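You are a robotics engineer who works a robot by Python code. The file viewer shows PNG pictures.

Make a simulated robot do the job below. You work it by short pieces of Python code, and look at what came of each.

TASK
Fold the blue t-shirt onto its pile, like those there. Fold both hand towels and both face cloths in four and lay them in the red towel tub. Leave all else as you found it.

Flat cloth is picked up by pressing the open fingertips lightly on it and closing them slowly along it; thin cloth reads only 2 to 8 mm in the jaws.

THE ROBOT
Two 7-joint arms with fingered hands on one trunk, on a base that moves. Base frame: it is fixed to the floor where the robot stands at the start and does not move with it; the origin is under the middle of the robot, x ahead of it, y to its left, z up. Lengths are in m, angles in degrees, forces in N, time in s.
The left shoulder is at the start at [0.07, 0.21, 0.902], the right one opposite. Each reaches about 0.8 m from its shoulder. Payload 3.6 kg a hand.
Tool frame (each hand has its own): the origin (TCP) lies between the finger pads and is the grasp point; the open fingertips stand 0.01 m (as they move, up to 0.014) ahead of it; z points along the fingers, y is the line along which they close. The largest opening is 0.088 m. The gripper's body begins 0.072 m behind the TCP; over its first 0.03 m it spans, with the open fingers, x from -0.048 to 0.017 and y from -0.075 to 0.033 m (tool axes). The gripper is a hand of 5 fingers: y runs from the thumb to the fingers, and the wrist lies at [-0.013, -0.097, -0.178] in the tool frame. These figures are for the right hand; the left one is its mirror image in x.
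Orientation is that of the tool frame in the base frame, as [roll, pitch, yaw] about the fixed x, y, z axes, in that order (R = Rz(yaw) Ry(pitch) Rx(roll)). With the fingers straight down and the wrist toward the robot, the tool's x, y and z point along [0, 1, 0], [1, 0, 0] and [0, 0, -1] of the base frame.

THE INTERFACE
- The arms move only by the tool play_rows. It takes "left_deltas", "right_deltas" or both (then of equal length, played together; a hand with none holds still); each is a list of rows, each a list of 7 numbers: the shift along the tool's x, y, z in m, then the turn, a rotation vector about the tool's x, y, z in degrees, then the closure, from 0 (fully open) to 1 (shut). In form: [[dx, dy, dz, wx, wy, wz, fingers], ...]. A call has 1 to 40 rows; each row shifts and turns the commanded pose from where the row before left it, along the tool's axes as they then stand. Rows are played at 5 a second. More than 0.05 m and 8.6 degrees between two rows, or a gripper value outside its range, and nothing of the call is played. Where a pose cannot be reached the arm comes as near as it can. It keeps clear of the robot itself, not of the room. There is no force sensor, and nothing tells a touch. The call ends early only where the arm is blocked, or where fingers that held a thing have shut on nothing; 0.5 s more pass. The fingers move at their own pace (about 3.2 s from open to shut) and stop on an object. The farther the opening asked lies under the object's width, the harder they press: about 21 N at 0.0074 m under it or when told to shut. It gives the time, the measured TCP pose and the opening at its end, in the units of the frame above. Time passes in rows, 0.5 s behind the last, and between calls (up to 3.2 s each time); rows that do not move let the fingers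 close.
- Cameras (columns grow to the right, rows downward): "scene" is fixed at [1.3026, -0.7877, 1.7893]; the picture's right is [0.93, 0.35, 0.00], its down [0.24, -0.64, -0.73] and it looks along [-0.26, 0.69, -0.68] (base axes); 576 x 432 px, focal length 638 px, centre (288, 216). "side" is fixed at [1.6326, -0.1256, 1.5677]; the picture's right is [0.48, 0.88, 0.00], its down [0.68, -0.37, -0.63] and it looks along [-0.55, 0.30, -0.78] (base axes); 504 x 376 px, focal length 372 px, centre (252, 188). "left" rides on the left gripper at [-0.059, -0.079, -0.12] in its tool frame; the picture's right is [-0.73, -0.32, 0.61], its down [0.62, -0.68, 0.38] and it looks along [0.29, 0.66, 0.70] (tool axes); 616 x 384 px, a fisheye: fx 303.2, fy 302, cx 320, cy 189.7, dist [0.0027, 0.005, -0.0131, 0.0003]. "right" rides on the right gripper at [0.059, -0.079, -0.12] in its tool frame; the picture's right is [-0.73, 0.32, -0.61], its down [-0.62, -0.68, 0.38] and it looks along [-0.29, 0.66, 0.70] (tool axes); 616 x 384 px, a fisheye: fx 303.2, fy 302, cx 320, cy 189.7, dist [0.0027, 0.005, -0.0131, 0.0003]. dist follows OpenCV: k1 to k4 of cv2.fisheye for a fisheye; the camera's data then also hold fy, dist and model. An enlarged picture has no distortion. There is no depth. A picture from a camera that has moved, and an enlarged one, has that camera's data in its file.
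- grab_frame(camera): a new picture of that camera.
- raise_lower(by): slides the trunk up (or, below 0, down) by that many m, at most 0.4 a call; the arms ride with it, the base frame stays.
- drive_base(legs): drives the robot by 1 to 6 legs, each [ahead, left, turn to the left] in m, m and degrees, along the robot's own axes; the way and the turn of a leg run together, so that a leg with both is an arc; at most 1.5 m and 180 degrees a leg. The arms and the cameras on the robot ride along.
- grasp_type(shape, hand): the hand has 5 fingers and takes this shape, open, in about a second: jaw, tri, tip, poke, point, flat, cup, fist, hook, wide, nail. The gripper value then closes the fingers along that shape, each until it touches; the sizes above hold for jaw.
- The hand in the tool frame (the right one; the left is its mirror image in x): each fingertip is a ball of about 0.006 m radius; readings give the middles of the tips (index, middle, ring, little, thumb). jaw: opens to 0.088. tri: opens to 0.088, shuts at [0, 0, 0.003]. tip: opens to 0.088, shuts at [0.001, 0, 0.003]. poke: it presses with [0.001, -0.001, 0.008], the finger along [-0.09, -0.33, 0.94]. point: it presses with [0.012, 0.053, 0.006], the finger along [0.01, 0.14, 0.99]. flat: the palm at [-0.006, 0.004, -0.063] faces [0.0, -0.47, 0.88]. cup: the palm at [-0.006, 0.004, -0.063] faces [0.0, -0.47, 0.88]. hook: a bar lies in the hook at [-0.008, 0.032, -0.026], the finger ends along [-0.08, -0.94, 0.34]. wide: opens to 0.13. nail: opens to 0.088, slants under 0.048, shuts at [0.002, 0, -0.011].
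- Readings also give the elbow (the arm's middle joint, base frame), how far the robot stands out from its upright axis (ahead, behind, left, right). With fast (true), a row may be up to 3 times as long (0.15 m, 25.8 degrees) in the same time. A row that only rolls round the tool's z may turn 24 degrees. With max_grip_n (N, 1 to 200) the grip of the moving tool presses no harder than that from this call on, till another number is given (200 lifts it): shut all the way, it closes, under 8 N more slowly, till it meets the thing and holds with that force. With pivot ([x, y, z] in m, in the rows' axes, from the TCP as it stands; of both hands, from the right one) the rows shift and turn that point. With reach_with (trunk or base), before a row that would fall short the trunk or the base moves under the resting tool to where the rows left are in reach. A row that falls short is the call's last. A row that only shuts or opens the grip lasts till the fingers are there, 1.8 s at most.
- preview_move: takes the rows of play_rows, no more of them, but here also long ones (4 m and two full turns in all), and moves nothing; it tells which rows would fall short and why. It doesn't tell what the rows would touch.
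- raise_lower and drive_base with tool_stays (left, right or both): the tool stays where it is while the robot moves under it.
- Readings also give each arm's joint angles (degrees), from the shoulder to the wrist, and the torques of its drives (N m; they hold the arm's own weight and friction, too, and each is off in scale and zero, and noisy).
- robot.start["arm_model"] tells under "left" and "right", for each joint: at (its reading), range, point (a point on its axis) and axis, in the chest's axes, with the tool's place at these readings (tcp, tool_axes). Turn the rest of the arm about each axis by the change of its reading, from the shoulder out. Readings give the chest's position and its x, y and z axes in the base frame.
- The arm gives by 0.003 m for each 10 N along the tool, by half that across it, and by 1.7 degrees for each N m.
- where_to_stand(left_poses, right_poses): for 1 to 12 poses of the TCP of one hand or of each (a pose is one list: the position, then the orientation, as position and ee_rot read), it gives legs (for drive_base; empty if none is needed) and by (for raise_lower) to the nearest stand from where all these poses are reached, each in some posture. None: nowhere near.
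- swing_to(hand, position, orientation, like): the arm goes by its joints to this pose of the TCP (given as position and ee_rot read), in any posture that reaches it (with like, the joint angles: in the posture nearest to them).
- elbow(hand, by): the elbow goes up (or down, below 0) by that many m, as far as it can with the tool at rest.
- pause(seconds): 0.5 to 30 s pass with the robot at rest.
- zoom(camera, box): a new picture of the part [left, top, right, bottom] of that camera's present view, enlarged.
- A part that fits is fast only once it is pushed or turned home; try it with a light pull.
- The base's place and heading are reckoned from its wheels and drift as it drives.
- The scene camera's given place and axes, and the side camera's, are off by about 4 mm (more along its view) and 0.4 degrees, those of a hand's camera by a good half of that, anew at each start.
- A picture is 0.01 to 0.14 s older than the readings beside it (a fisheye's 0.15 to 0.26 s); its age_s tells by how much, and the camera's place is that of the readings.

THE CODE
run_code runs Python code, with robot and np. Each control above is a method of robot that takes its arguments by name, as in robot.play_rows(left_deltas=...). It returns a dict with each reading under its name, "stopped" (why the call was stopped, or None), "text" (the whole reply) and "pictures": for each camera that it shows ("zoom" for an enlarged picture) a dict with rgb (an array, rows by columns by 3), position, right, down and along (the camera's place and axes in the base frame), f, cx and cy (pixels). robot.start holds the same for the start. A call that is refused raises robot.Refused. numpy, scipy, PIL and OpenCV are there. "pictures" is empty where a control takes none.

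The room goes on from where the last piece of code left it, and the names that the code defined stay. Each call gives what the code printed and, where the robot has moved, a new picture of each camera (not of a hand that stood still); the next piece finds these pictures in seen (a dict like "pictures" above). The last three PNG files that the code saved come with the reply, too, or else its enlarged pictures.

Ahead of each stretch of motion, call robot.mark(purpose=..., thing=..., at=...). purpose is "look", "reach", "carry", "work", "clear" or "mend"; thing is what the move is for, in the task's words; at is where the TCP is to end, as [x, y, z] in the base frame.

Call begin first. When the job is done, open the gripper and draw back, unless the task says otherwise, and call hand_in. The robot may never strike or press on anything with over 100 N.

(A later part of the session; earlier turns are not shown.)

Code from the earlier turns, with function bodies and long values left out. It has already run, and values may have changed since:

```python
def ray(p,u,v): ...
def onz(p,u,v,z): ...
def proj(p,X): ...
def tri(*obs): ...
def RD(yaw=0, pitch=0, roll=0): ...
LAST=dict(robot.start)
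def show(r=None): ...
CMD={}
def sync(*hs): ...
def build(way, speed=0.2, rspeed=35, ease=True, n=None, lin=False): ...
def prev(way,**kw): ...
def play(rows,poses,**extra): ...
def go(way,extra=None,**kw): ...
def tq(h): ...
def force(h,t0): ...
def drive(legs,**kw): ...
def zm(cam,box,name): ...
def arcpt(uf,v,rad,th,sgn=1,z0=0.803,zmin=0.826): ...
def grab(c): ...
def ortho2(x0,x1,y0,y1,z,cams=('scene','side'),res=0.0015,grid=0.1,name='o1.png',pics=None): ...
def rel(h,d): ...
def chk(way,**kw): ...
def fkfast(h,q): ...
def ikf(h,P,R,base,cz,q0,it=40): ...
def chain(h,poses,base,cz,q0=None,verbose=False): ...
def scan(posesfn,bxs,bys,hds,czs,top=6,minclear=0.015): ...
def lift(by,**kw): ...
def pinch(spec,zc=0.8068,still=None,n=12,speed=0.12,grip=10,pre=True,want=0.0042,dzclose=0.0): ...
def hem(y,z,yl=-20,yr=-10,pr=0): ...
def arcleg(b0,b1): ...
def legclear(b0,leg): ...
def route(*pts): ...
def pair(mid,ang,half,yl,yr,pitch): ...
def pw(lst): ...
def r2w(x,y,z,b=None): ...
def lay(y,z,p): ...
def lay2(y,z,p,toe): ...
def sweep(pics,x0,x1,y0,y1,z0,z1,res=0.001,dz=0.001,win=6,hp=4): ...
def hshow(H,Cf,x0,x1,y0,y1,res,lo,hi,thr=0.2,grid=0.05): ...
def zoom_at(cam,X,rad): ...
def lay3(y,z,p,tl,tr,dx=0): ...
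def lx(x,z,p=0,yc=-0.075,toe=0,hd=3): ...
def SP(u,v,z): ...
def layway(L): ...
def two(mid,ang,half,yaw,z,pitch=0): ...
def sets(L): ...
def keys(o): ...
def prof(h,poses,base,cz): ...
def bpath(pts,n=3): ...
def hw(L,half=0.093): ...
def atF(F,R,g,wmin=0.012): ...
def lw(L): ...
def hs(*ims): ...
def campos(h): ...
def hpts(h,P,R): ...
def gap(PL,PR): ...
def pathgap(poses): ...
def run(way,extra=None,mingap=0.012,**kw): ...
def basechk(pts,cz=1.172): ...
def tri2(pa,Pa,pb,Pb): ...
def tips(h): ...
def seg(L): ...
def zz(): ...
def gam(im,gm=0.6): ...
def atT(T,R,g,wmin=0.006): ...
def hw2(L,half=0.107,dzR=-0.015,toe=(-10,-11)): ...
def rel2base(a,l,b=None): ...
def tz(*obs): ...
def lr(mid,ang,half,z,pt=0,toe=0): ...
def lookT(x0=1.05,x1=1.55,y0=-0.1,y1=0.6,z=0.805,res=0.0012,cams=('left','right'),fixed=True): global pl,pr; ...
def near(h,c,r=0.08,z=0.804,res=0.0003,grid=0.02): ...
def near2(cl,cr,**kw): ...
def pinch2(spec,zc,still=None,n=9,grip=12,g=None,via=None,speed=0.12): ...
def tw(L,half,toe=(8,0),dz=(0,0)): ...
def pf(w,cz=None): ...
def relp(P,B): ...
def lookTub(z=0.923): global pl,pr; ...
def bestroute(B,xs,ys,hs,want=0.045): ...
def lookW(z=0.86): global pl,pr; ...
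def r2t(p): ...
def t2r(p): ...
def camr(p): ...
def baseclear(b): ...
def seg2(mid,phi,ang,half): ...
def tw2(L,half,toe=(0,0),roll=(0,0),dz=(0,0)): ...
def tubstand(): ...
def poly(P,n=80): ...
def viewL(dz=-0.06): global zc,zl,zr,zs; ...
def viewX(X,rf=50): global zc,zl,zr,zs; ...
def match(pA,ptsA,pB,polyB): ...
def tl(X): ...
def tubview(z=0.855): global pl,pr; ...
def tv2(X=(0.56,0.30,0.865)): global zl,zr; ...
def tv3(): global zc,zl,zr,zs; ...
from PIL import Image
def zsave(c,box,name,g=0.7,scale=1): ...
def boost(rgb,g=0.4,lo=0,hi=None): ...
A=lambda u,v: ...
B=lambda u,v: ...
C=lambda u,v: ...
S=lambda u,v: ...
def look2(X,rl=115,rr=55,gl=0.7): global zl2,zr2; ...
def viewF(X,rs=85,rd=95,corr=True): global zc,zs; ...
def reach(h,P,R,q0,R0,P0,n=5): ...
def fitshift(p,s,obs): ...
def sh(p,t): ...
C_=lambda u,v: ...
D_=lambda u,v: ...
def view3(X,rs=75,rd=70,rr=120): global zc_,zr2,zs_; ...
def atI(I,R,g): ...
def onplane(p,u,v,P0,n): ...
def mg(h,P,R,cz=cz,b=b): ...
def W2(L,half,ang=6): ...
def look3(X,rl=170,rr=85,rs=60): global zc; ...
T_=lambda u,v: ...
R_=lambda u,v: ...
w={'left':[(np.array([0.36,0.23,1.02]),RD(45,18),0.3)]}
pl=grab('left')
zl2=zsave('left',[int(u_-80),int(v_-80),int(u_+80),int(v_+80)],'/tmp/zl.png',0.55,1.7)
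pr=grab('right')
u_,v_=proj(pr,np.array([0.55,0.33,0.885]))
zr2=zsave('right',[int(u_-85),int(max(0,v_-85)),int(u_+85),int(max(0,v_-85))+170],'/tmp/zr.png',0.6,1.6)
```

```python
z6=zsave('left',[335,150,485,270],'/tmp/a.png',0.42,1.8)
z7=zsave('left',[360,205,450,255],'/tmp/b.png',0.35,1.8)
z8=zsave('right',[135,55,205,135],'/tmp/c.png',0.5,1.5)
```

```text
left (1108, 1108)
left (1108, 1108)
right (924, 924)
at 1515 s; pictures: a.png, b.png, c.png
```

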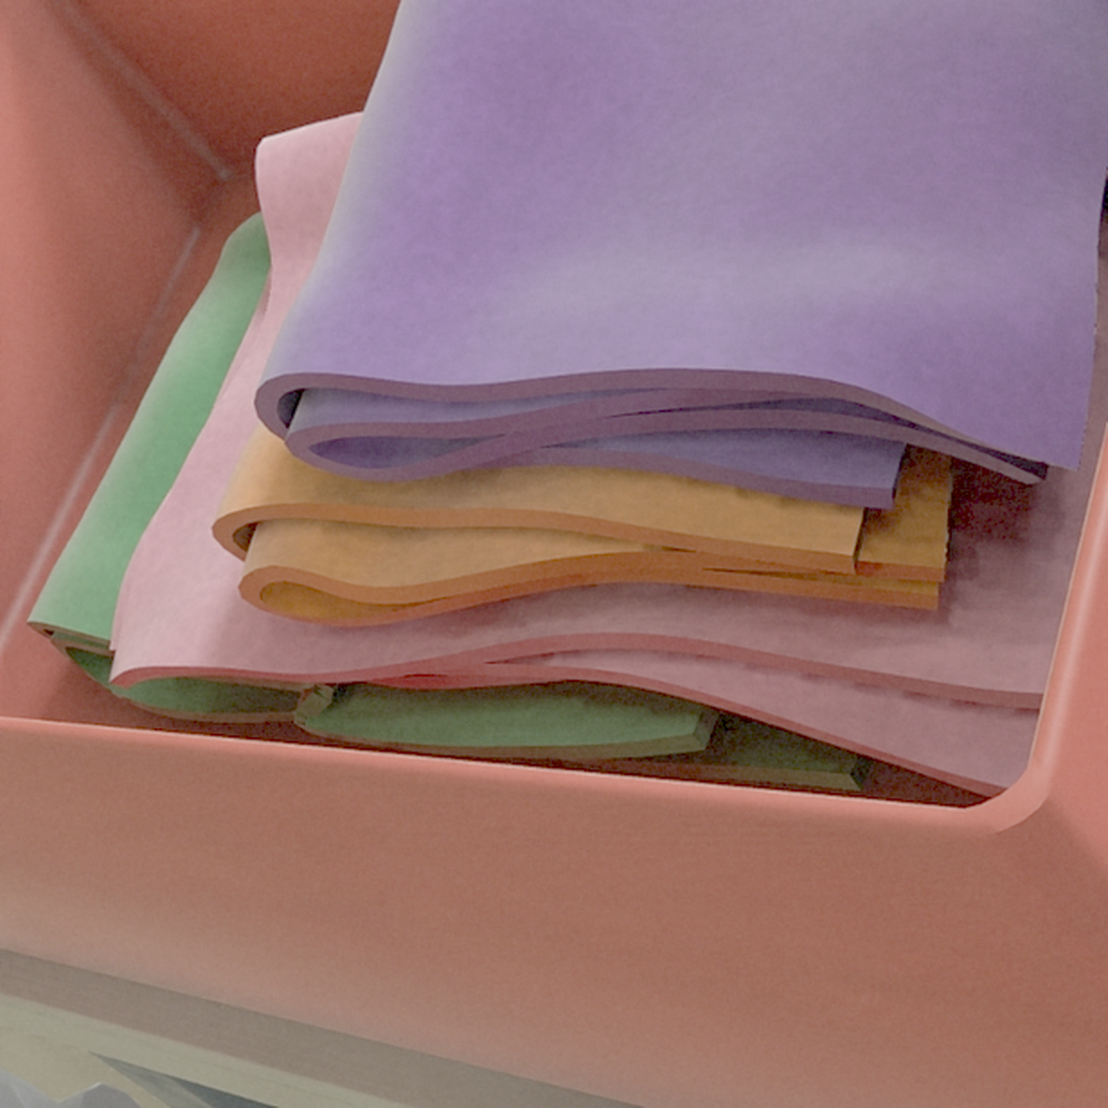

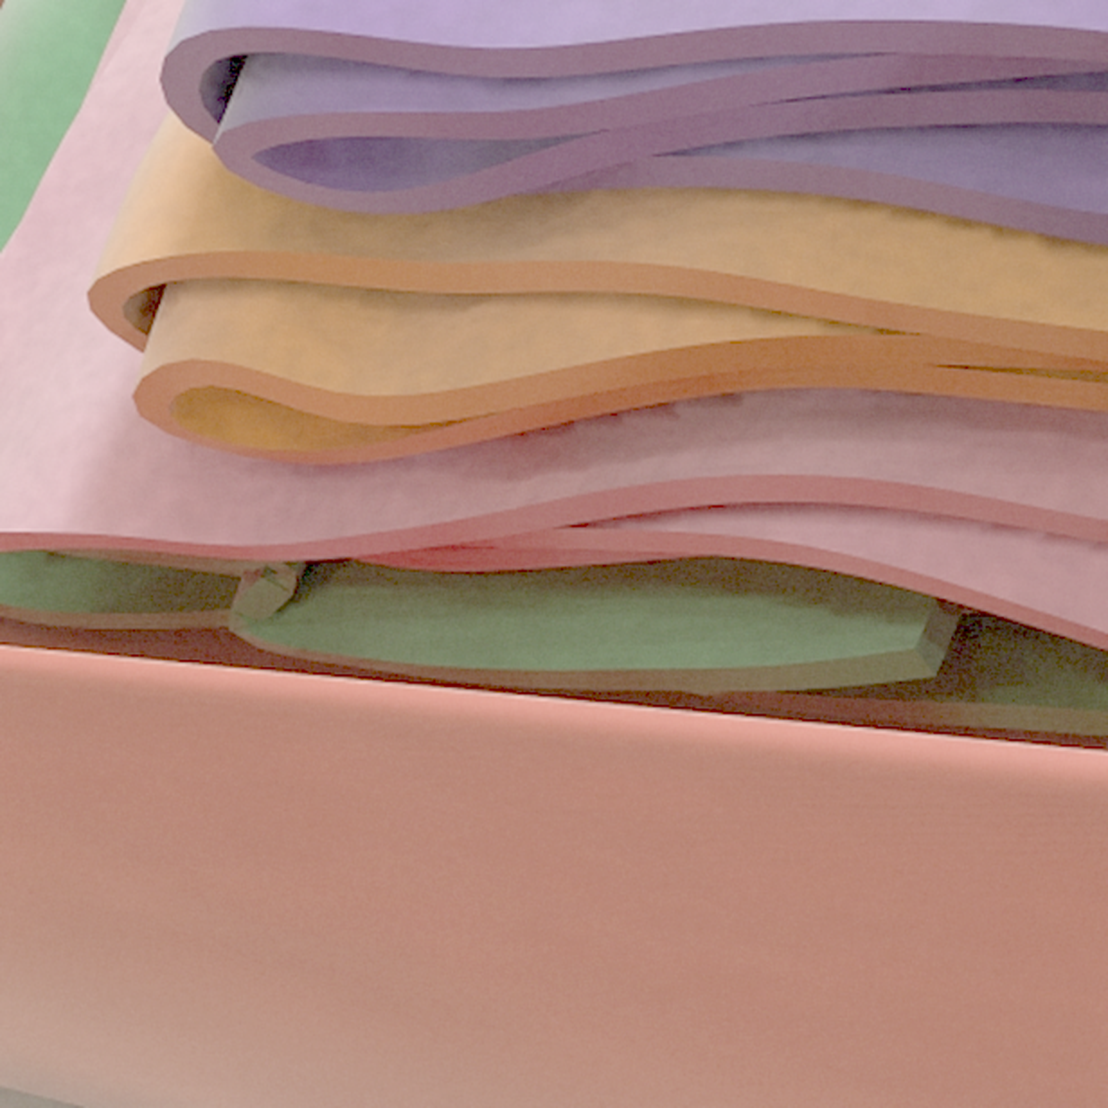

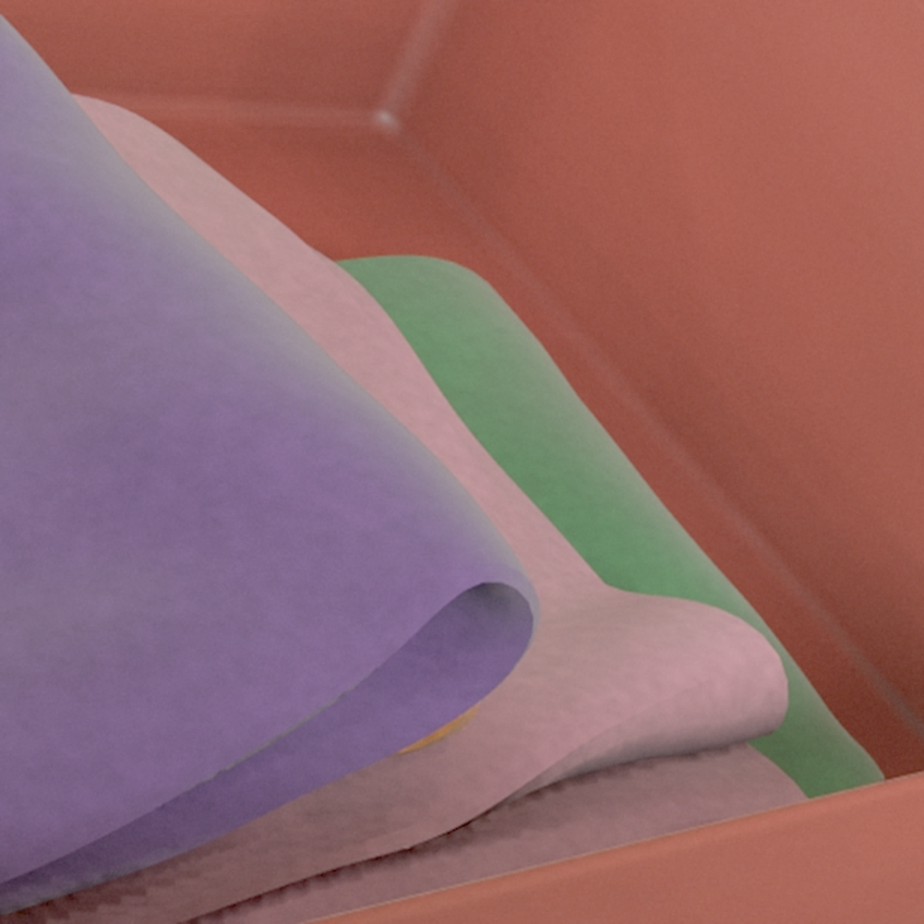

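```python
G=lambda u,v,z:np.round(onz(z6,u/1.8,v/1.8,z),3)
def onx(p,u,v,x):
    o,d=ray(p,u,v); return o+d*(x-o[0])/d[0]
for z in (0.805,0.815,0.825,0.835):
    print(z,'lower corner',G(860,787,z),'upper corner',G(705,750,z),'pleat',G(297,715,z),G(335,688,z),'spine',G(28,625,z),G(50,642,z))
for x in (0.46,0.47,0.48):
    print(x,[np.round(onx(z6,u/1.8,v/1.8,x),3) for u,v in [(860,787),(705,750),(297,715),(335,688),(28,625),(110,683),(590,645)]])
print('floor corner',G(225,177,0.805),G(225,177,0.81), tri((z6,225/1.8,177/1.8),(zl2,70/1.7,497/1.7)))
```

```text
0.805 lower corner [0.471 0.284 0.805] upper corner [0.476 0.315 0.805] pleat [0.477 0.416 0.805] [0.484 0.408 0.805] spine [0.498 0.525 0.805] [0.493 0.512 0.805]
0.815 lower corner [0.466 0.279 0.815] upper corner [0.471 0.308 0.815] pleat [0.471 0.406 0.815] [0.479 0.398 0.815] spine [0.492 0.511 0.815] [0.487 0.499 0.815]
0.825 lower corner [0.461 0.273 0.825] upper corner [0.466 0.301 0.825] pleat [0.466 0.396 0.825] [0.473 0.389 0.825] spine [0.486 0.498 0.825] [0.482 0.486 0.825]
0.835 lower corner [0.456 0.267 0.835] upper corner [0.461 0.295 0.835] pleat [0.461 0.386 0.835] [0.468 0.379 0.835] spine [0.481 0.484 0.835] [0.476 0.473 0.835]
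0.46 [array([0.46 , 0.271, 0.828]), array([0.46 , 0.294, 0.836]), array([0.46 , 0.383, 0.838]), array([0.46 , 0.364, 0.85 ]), array([0.46 , 0.436, 0.871]), array([0.46 , 0.432, 0.846]), array([0.46 , 0.296, 0.87 ])]
0.47 [array([0.47 , 0.283, 0.807]), array([0.47 , 0.307, 0.817]), array([0.47 , 0.403, 0.818]), array([0.47 , 0.382, 0.831]), array([0.47 , 0.459, 0.853]), array([0.47 , 0.455, 0.827]), array([0.47 , 0.309, 0.853])]
0.48 [array([0.48 , 0.295, 0.787]), array([0.48 , 0.32 , 0.797]), array([0.48 , 0.423, 0.798]), array([0.48 , 0.401, 0.813]), array([0.48 , 0.483, 0.836]), array([0.48 , 0.478, 0.808]), array([0.48 , 0.323, 0.836])]
floor corner [0.662 0.531 0.805] [0.656 0.524 0.81 ] (array([0.3213, 0.109 , 1.1114]), [0.0, 0.0])
at 1515 s; pictures: none, as the robot has not moved
```

```python
st=robot.start['pictures']
a=np.hstack([st['scene']['rgb'],grab('scene')['rgb']]); Image.fromarray(a).resize((1728,648),Image.LANCZOS).save('/tmp/a.png')
a=np.hstack([st['side']['rgb'],grab('side')['rgb']]); Image.fromarray(a).resize((1512,564),Image.LANCZOS).save('/tmp/b.png')
z9=zsave('side',[180,40,360,175],'/tmp/c.png',0.7,1.9)
print(LAST['left_width'],LAST['right_width'],LAST['left_position'],LAST['right_position'])
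```

```text
side (957, 714)
0.0612 0.0507 [0.3592, 0.2298, 1.0204] [0.84, 0.1843, 1.08]
at 1515 s; pictures: a.png, b.png, c.png
```

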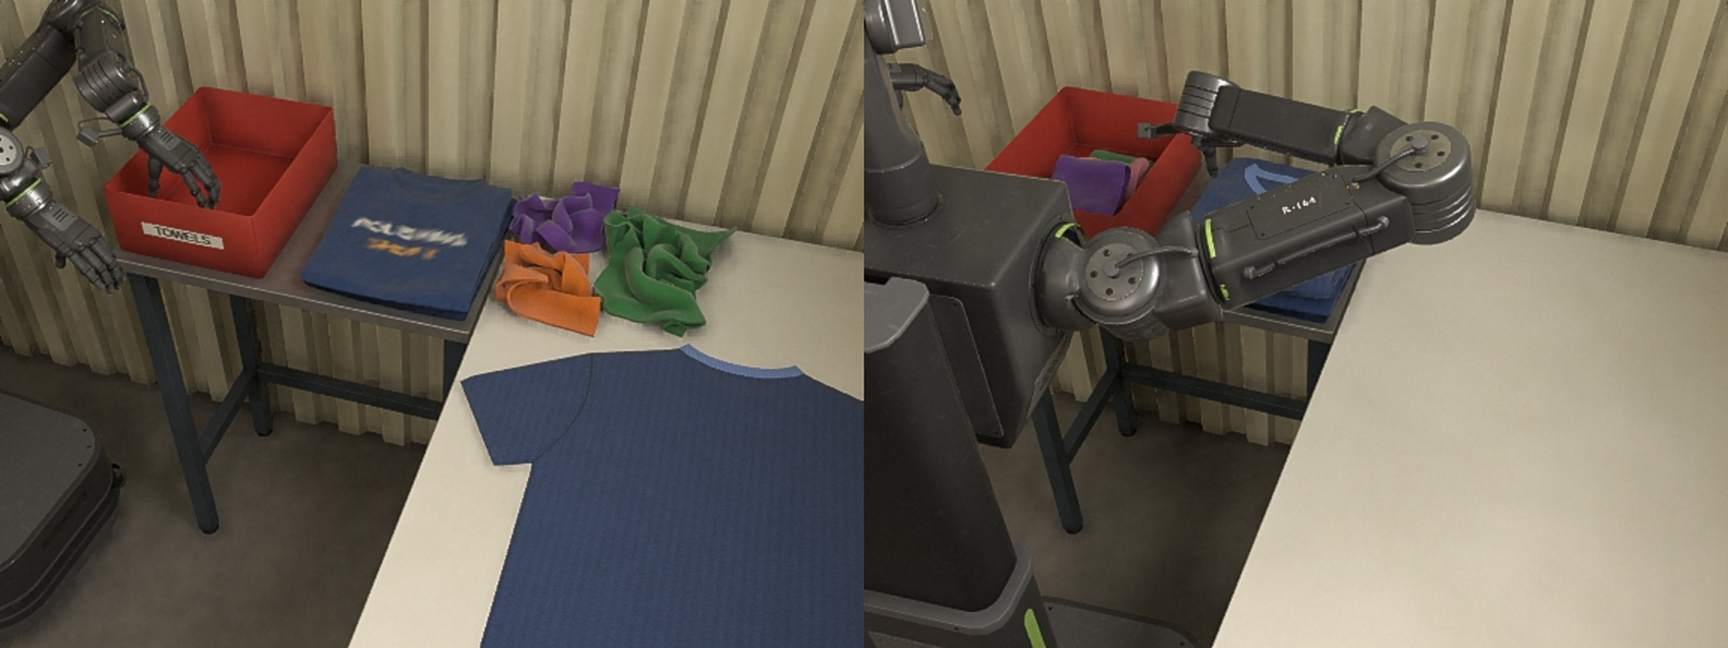

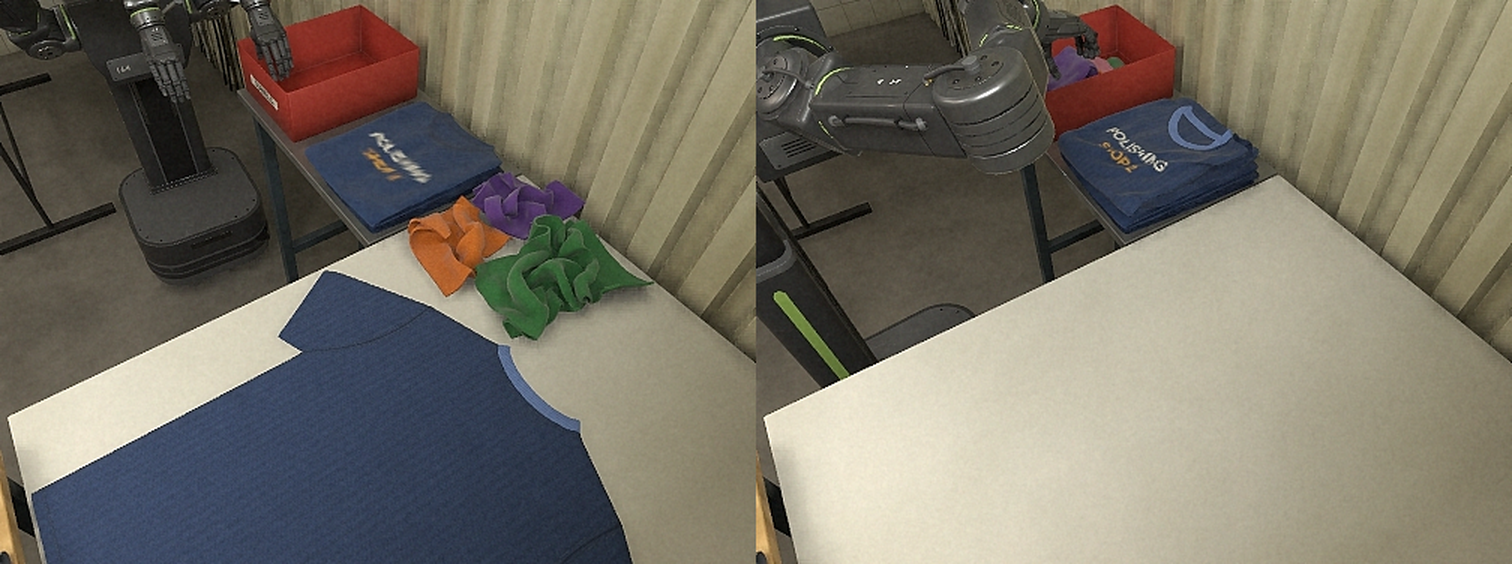

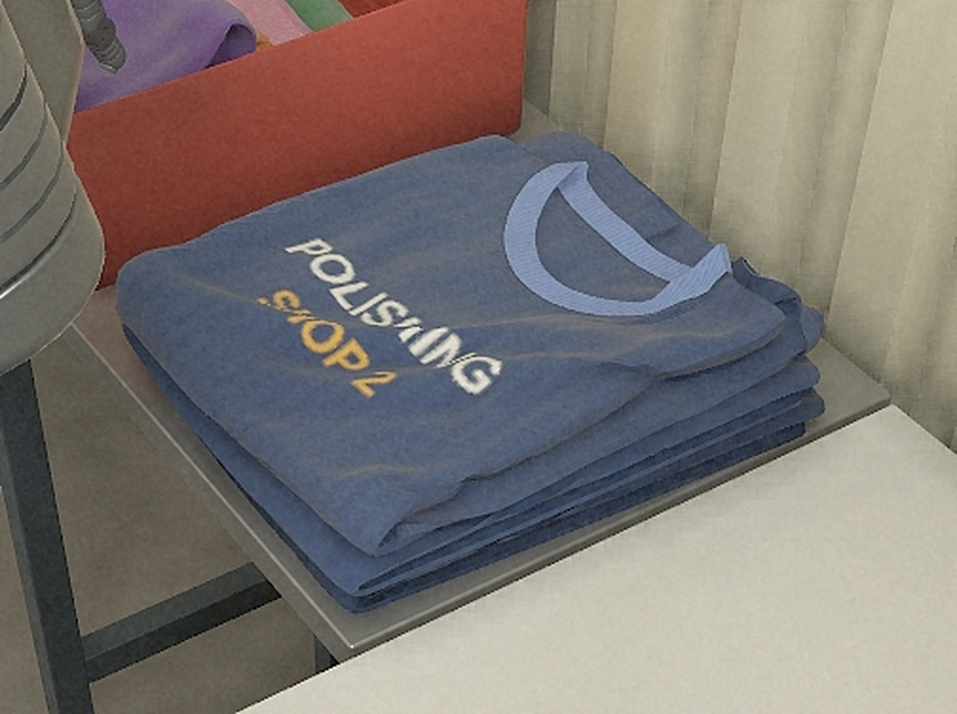

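```python
robot.mark(purpose='clear',thing='red towel tub',at=[0.37,0.17,1.08])
w={'left':[(np.array([0.37,0.17,1.08]),RD(55,18),0.0)],'right':[(CMD['right'][0]+[0.01,0,0.04],None,0.0)]}
pf(w); run(w,speed=0.1)
show()
pl=grab('left'); u_,v_=proj(pl,np.array([0.54,0.33,0.885]))
zl2=zsave('left',[int(u_-95),int(v_-95),int(u_+95),int(v_+95)],'/tmp/zl.png',0.6,1.4)
```

```text
{'left': [28], 'right': [8]}
t 1517.7 err mm {'left': [-0.8, -0.1, 0.3], 'right': [-0.5, -0.9, 0.1]} w 0.087 0.0819
left [0.3692, 0.1699, 1.0803] [161.9, -0.3, 145.2] w 0.087 q [113.5, 88.7, -105.5, 118.7, 104.5, -42.3, -12.8] elb [0.174, -0.218, 1.184]
right [0.8504, 0.1837, 1.1197] [166.2, 0.2, -164.3] w 0.0819 q [129.1, 67.4, -111.1, 137.1, -114.4, 64.0, -113.9] elb [1.166, -0.068, 1.259]
base [0.7012, -0.2893, 93.7] chest [0.6959, -0.286, 1.1769] t 1517.7 stopped None
left (862, 862)
at 1518 s; pictures: scene, right, left, side, zl.png
```

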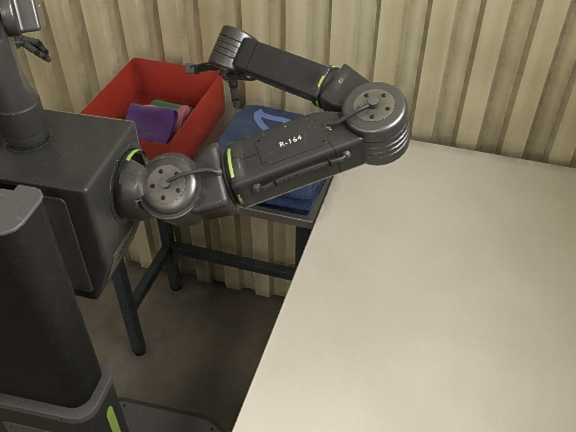

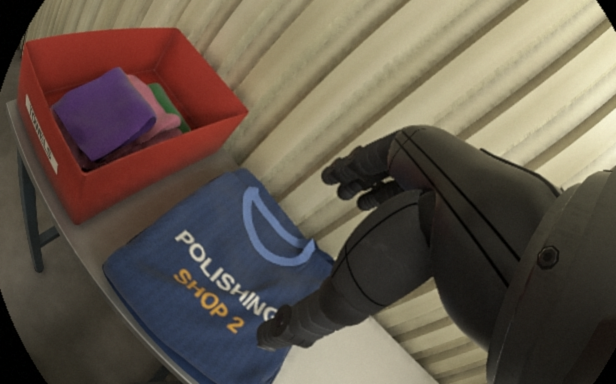

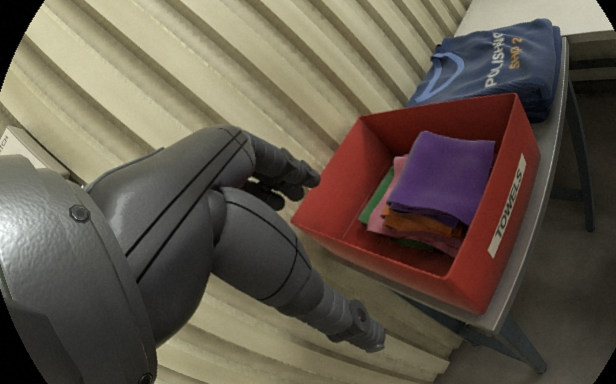

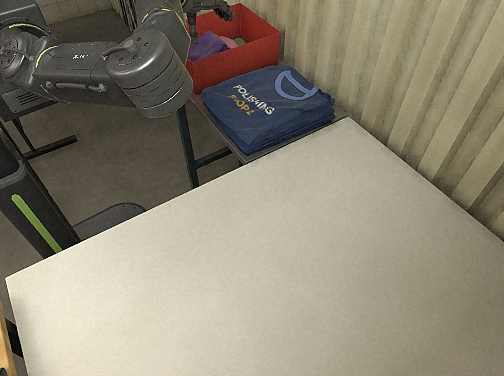

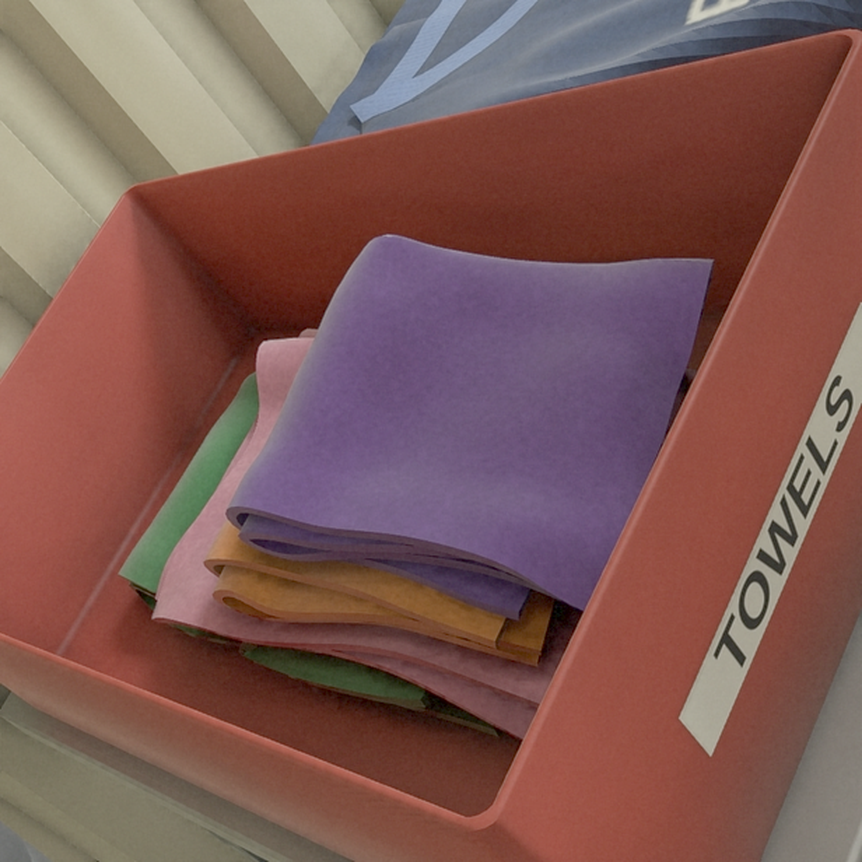

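Request:
hand_in()

```text
Handed in.
```

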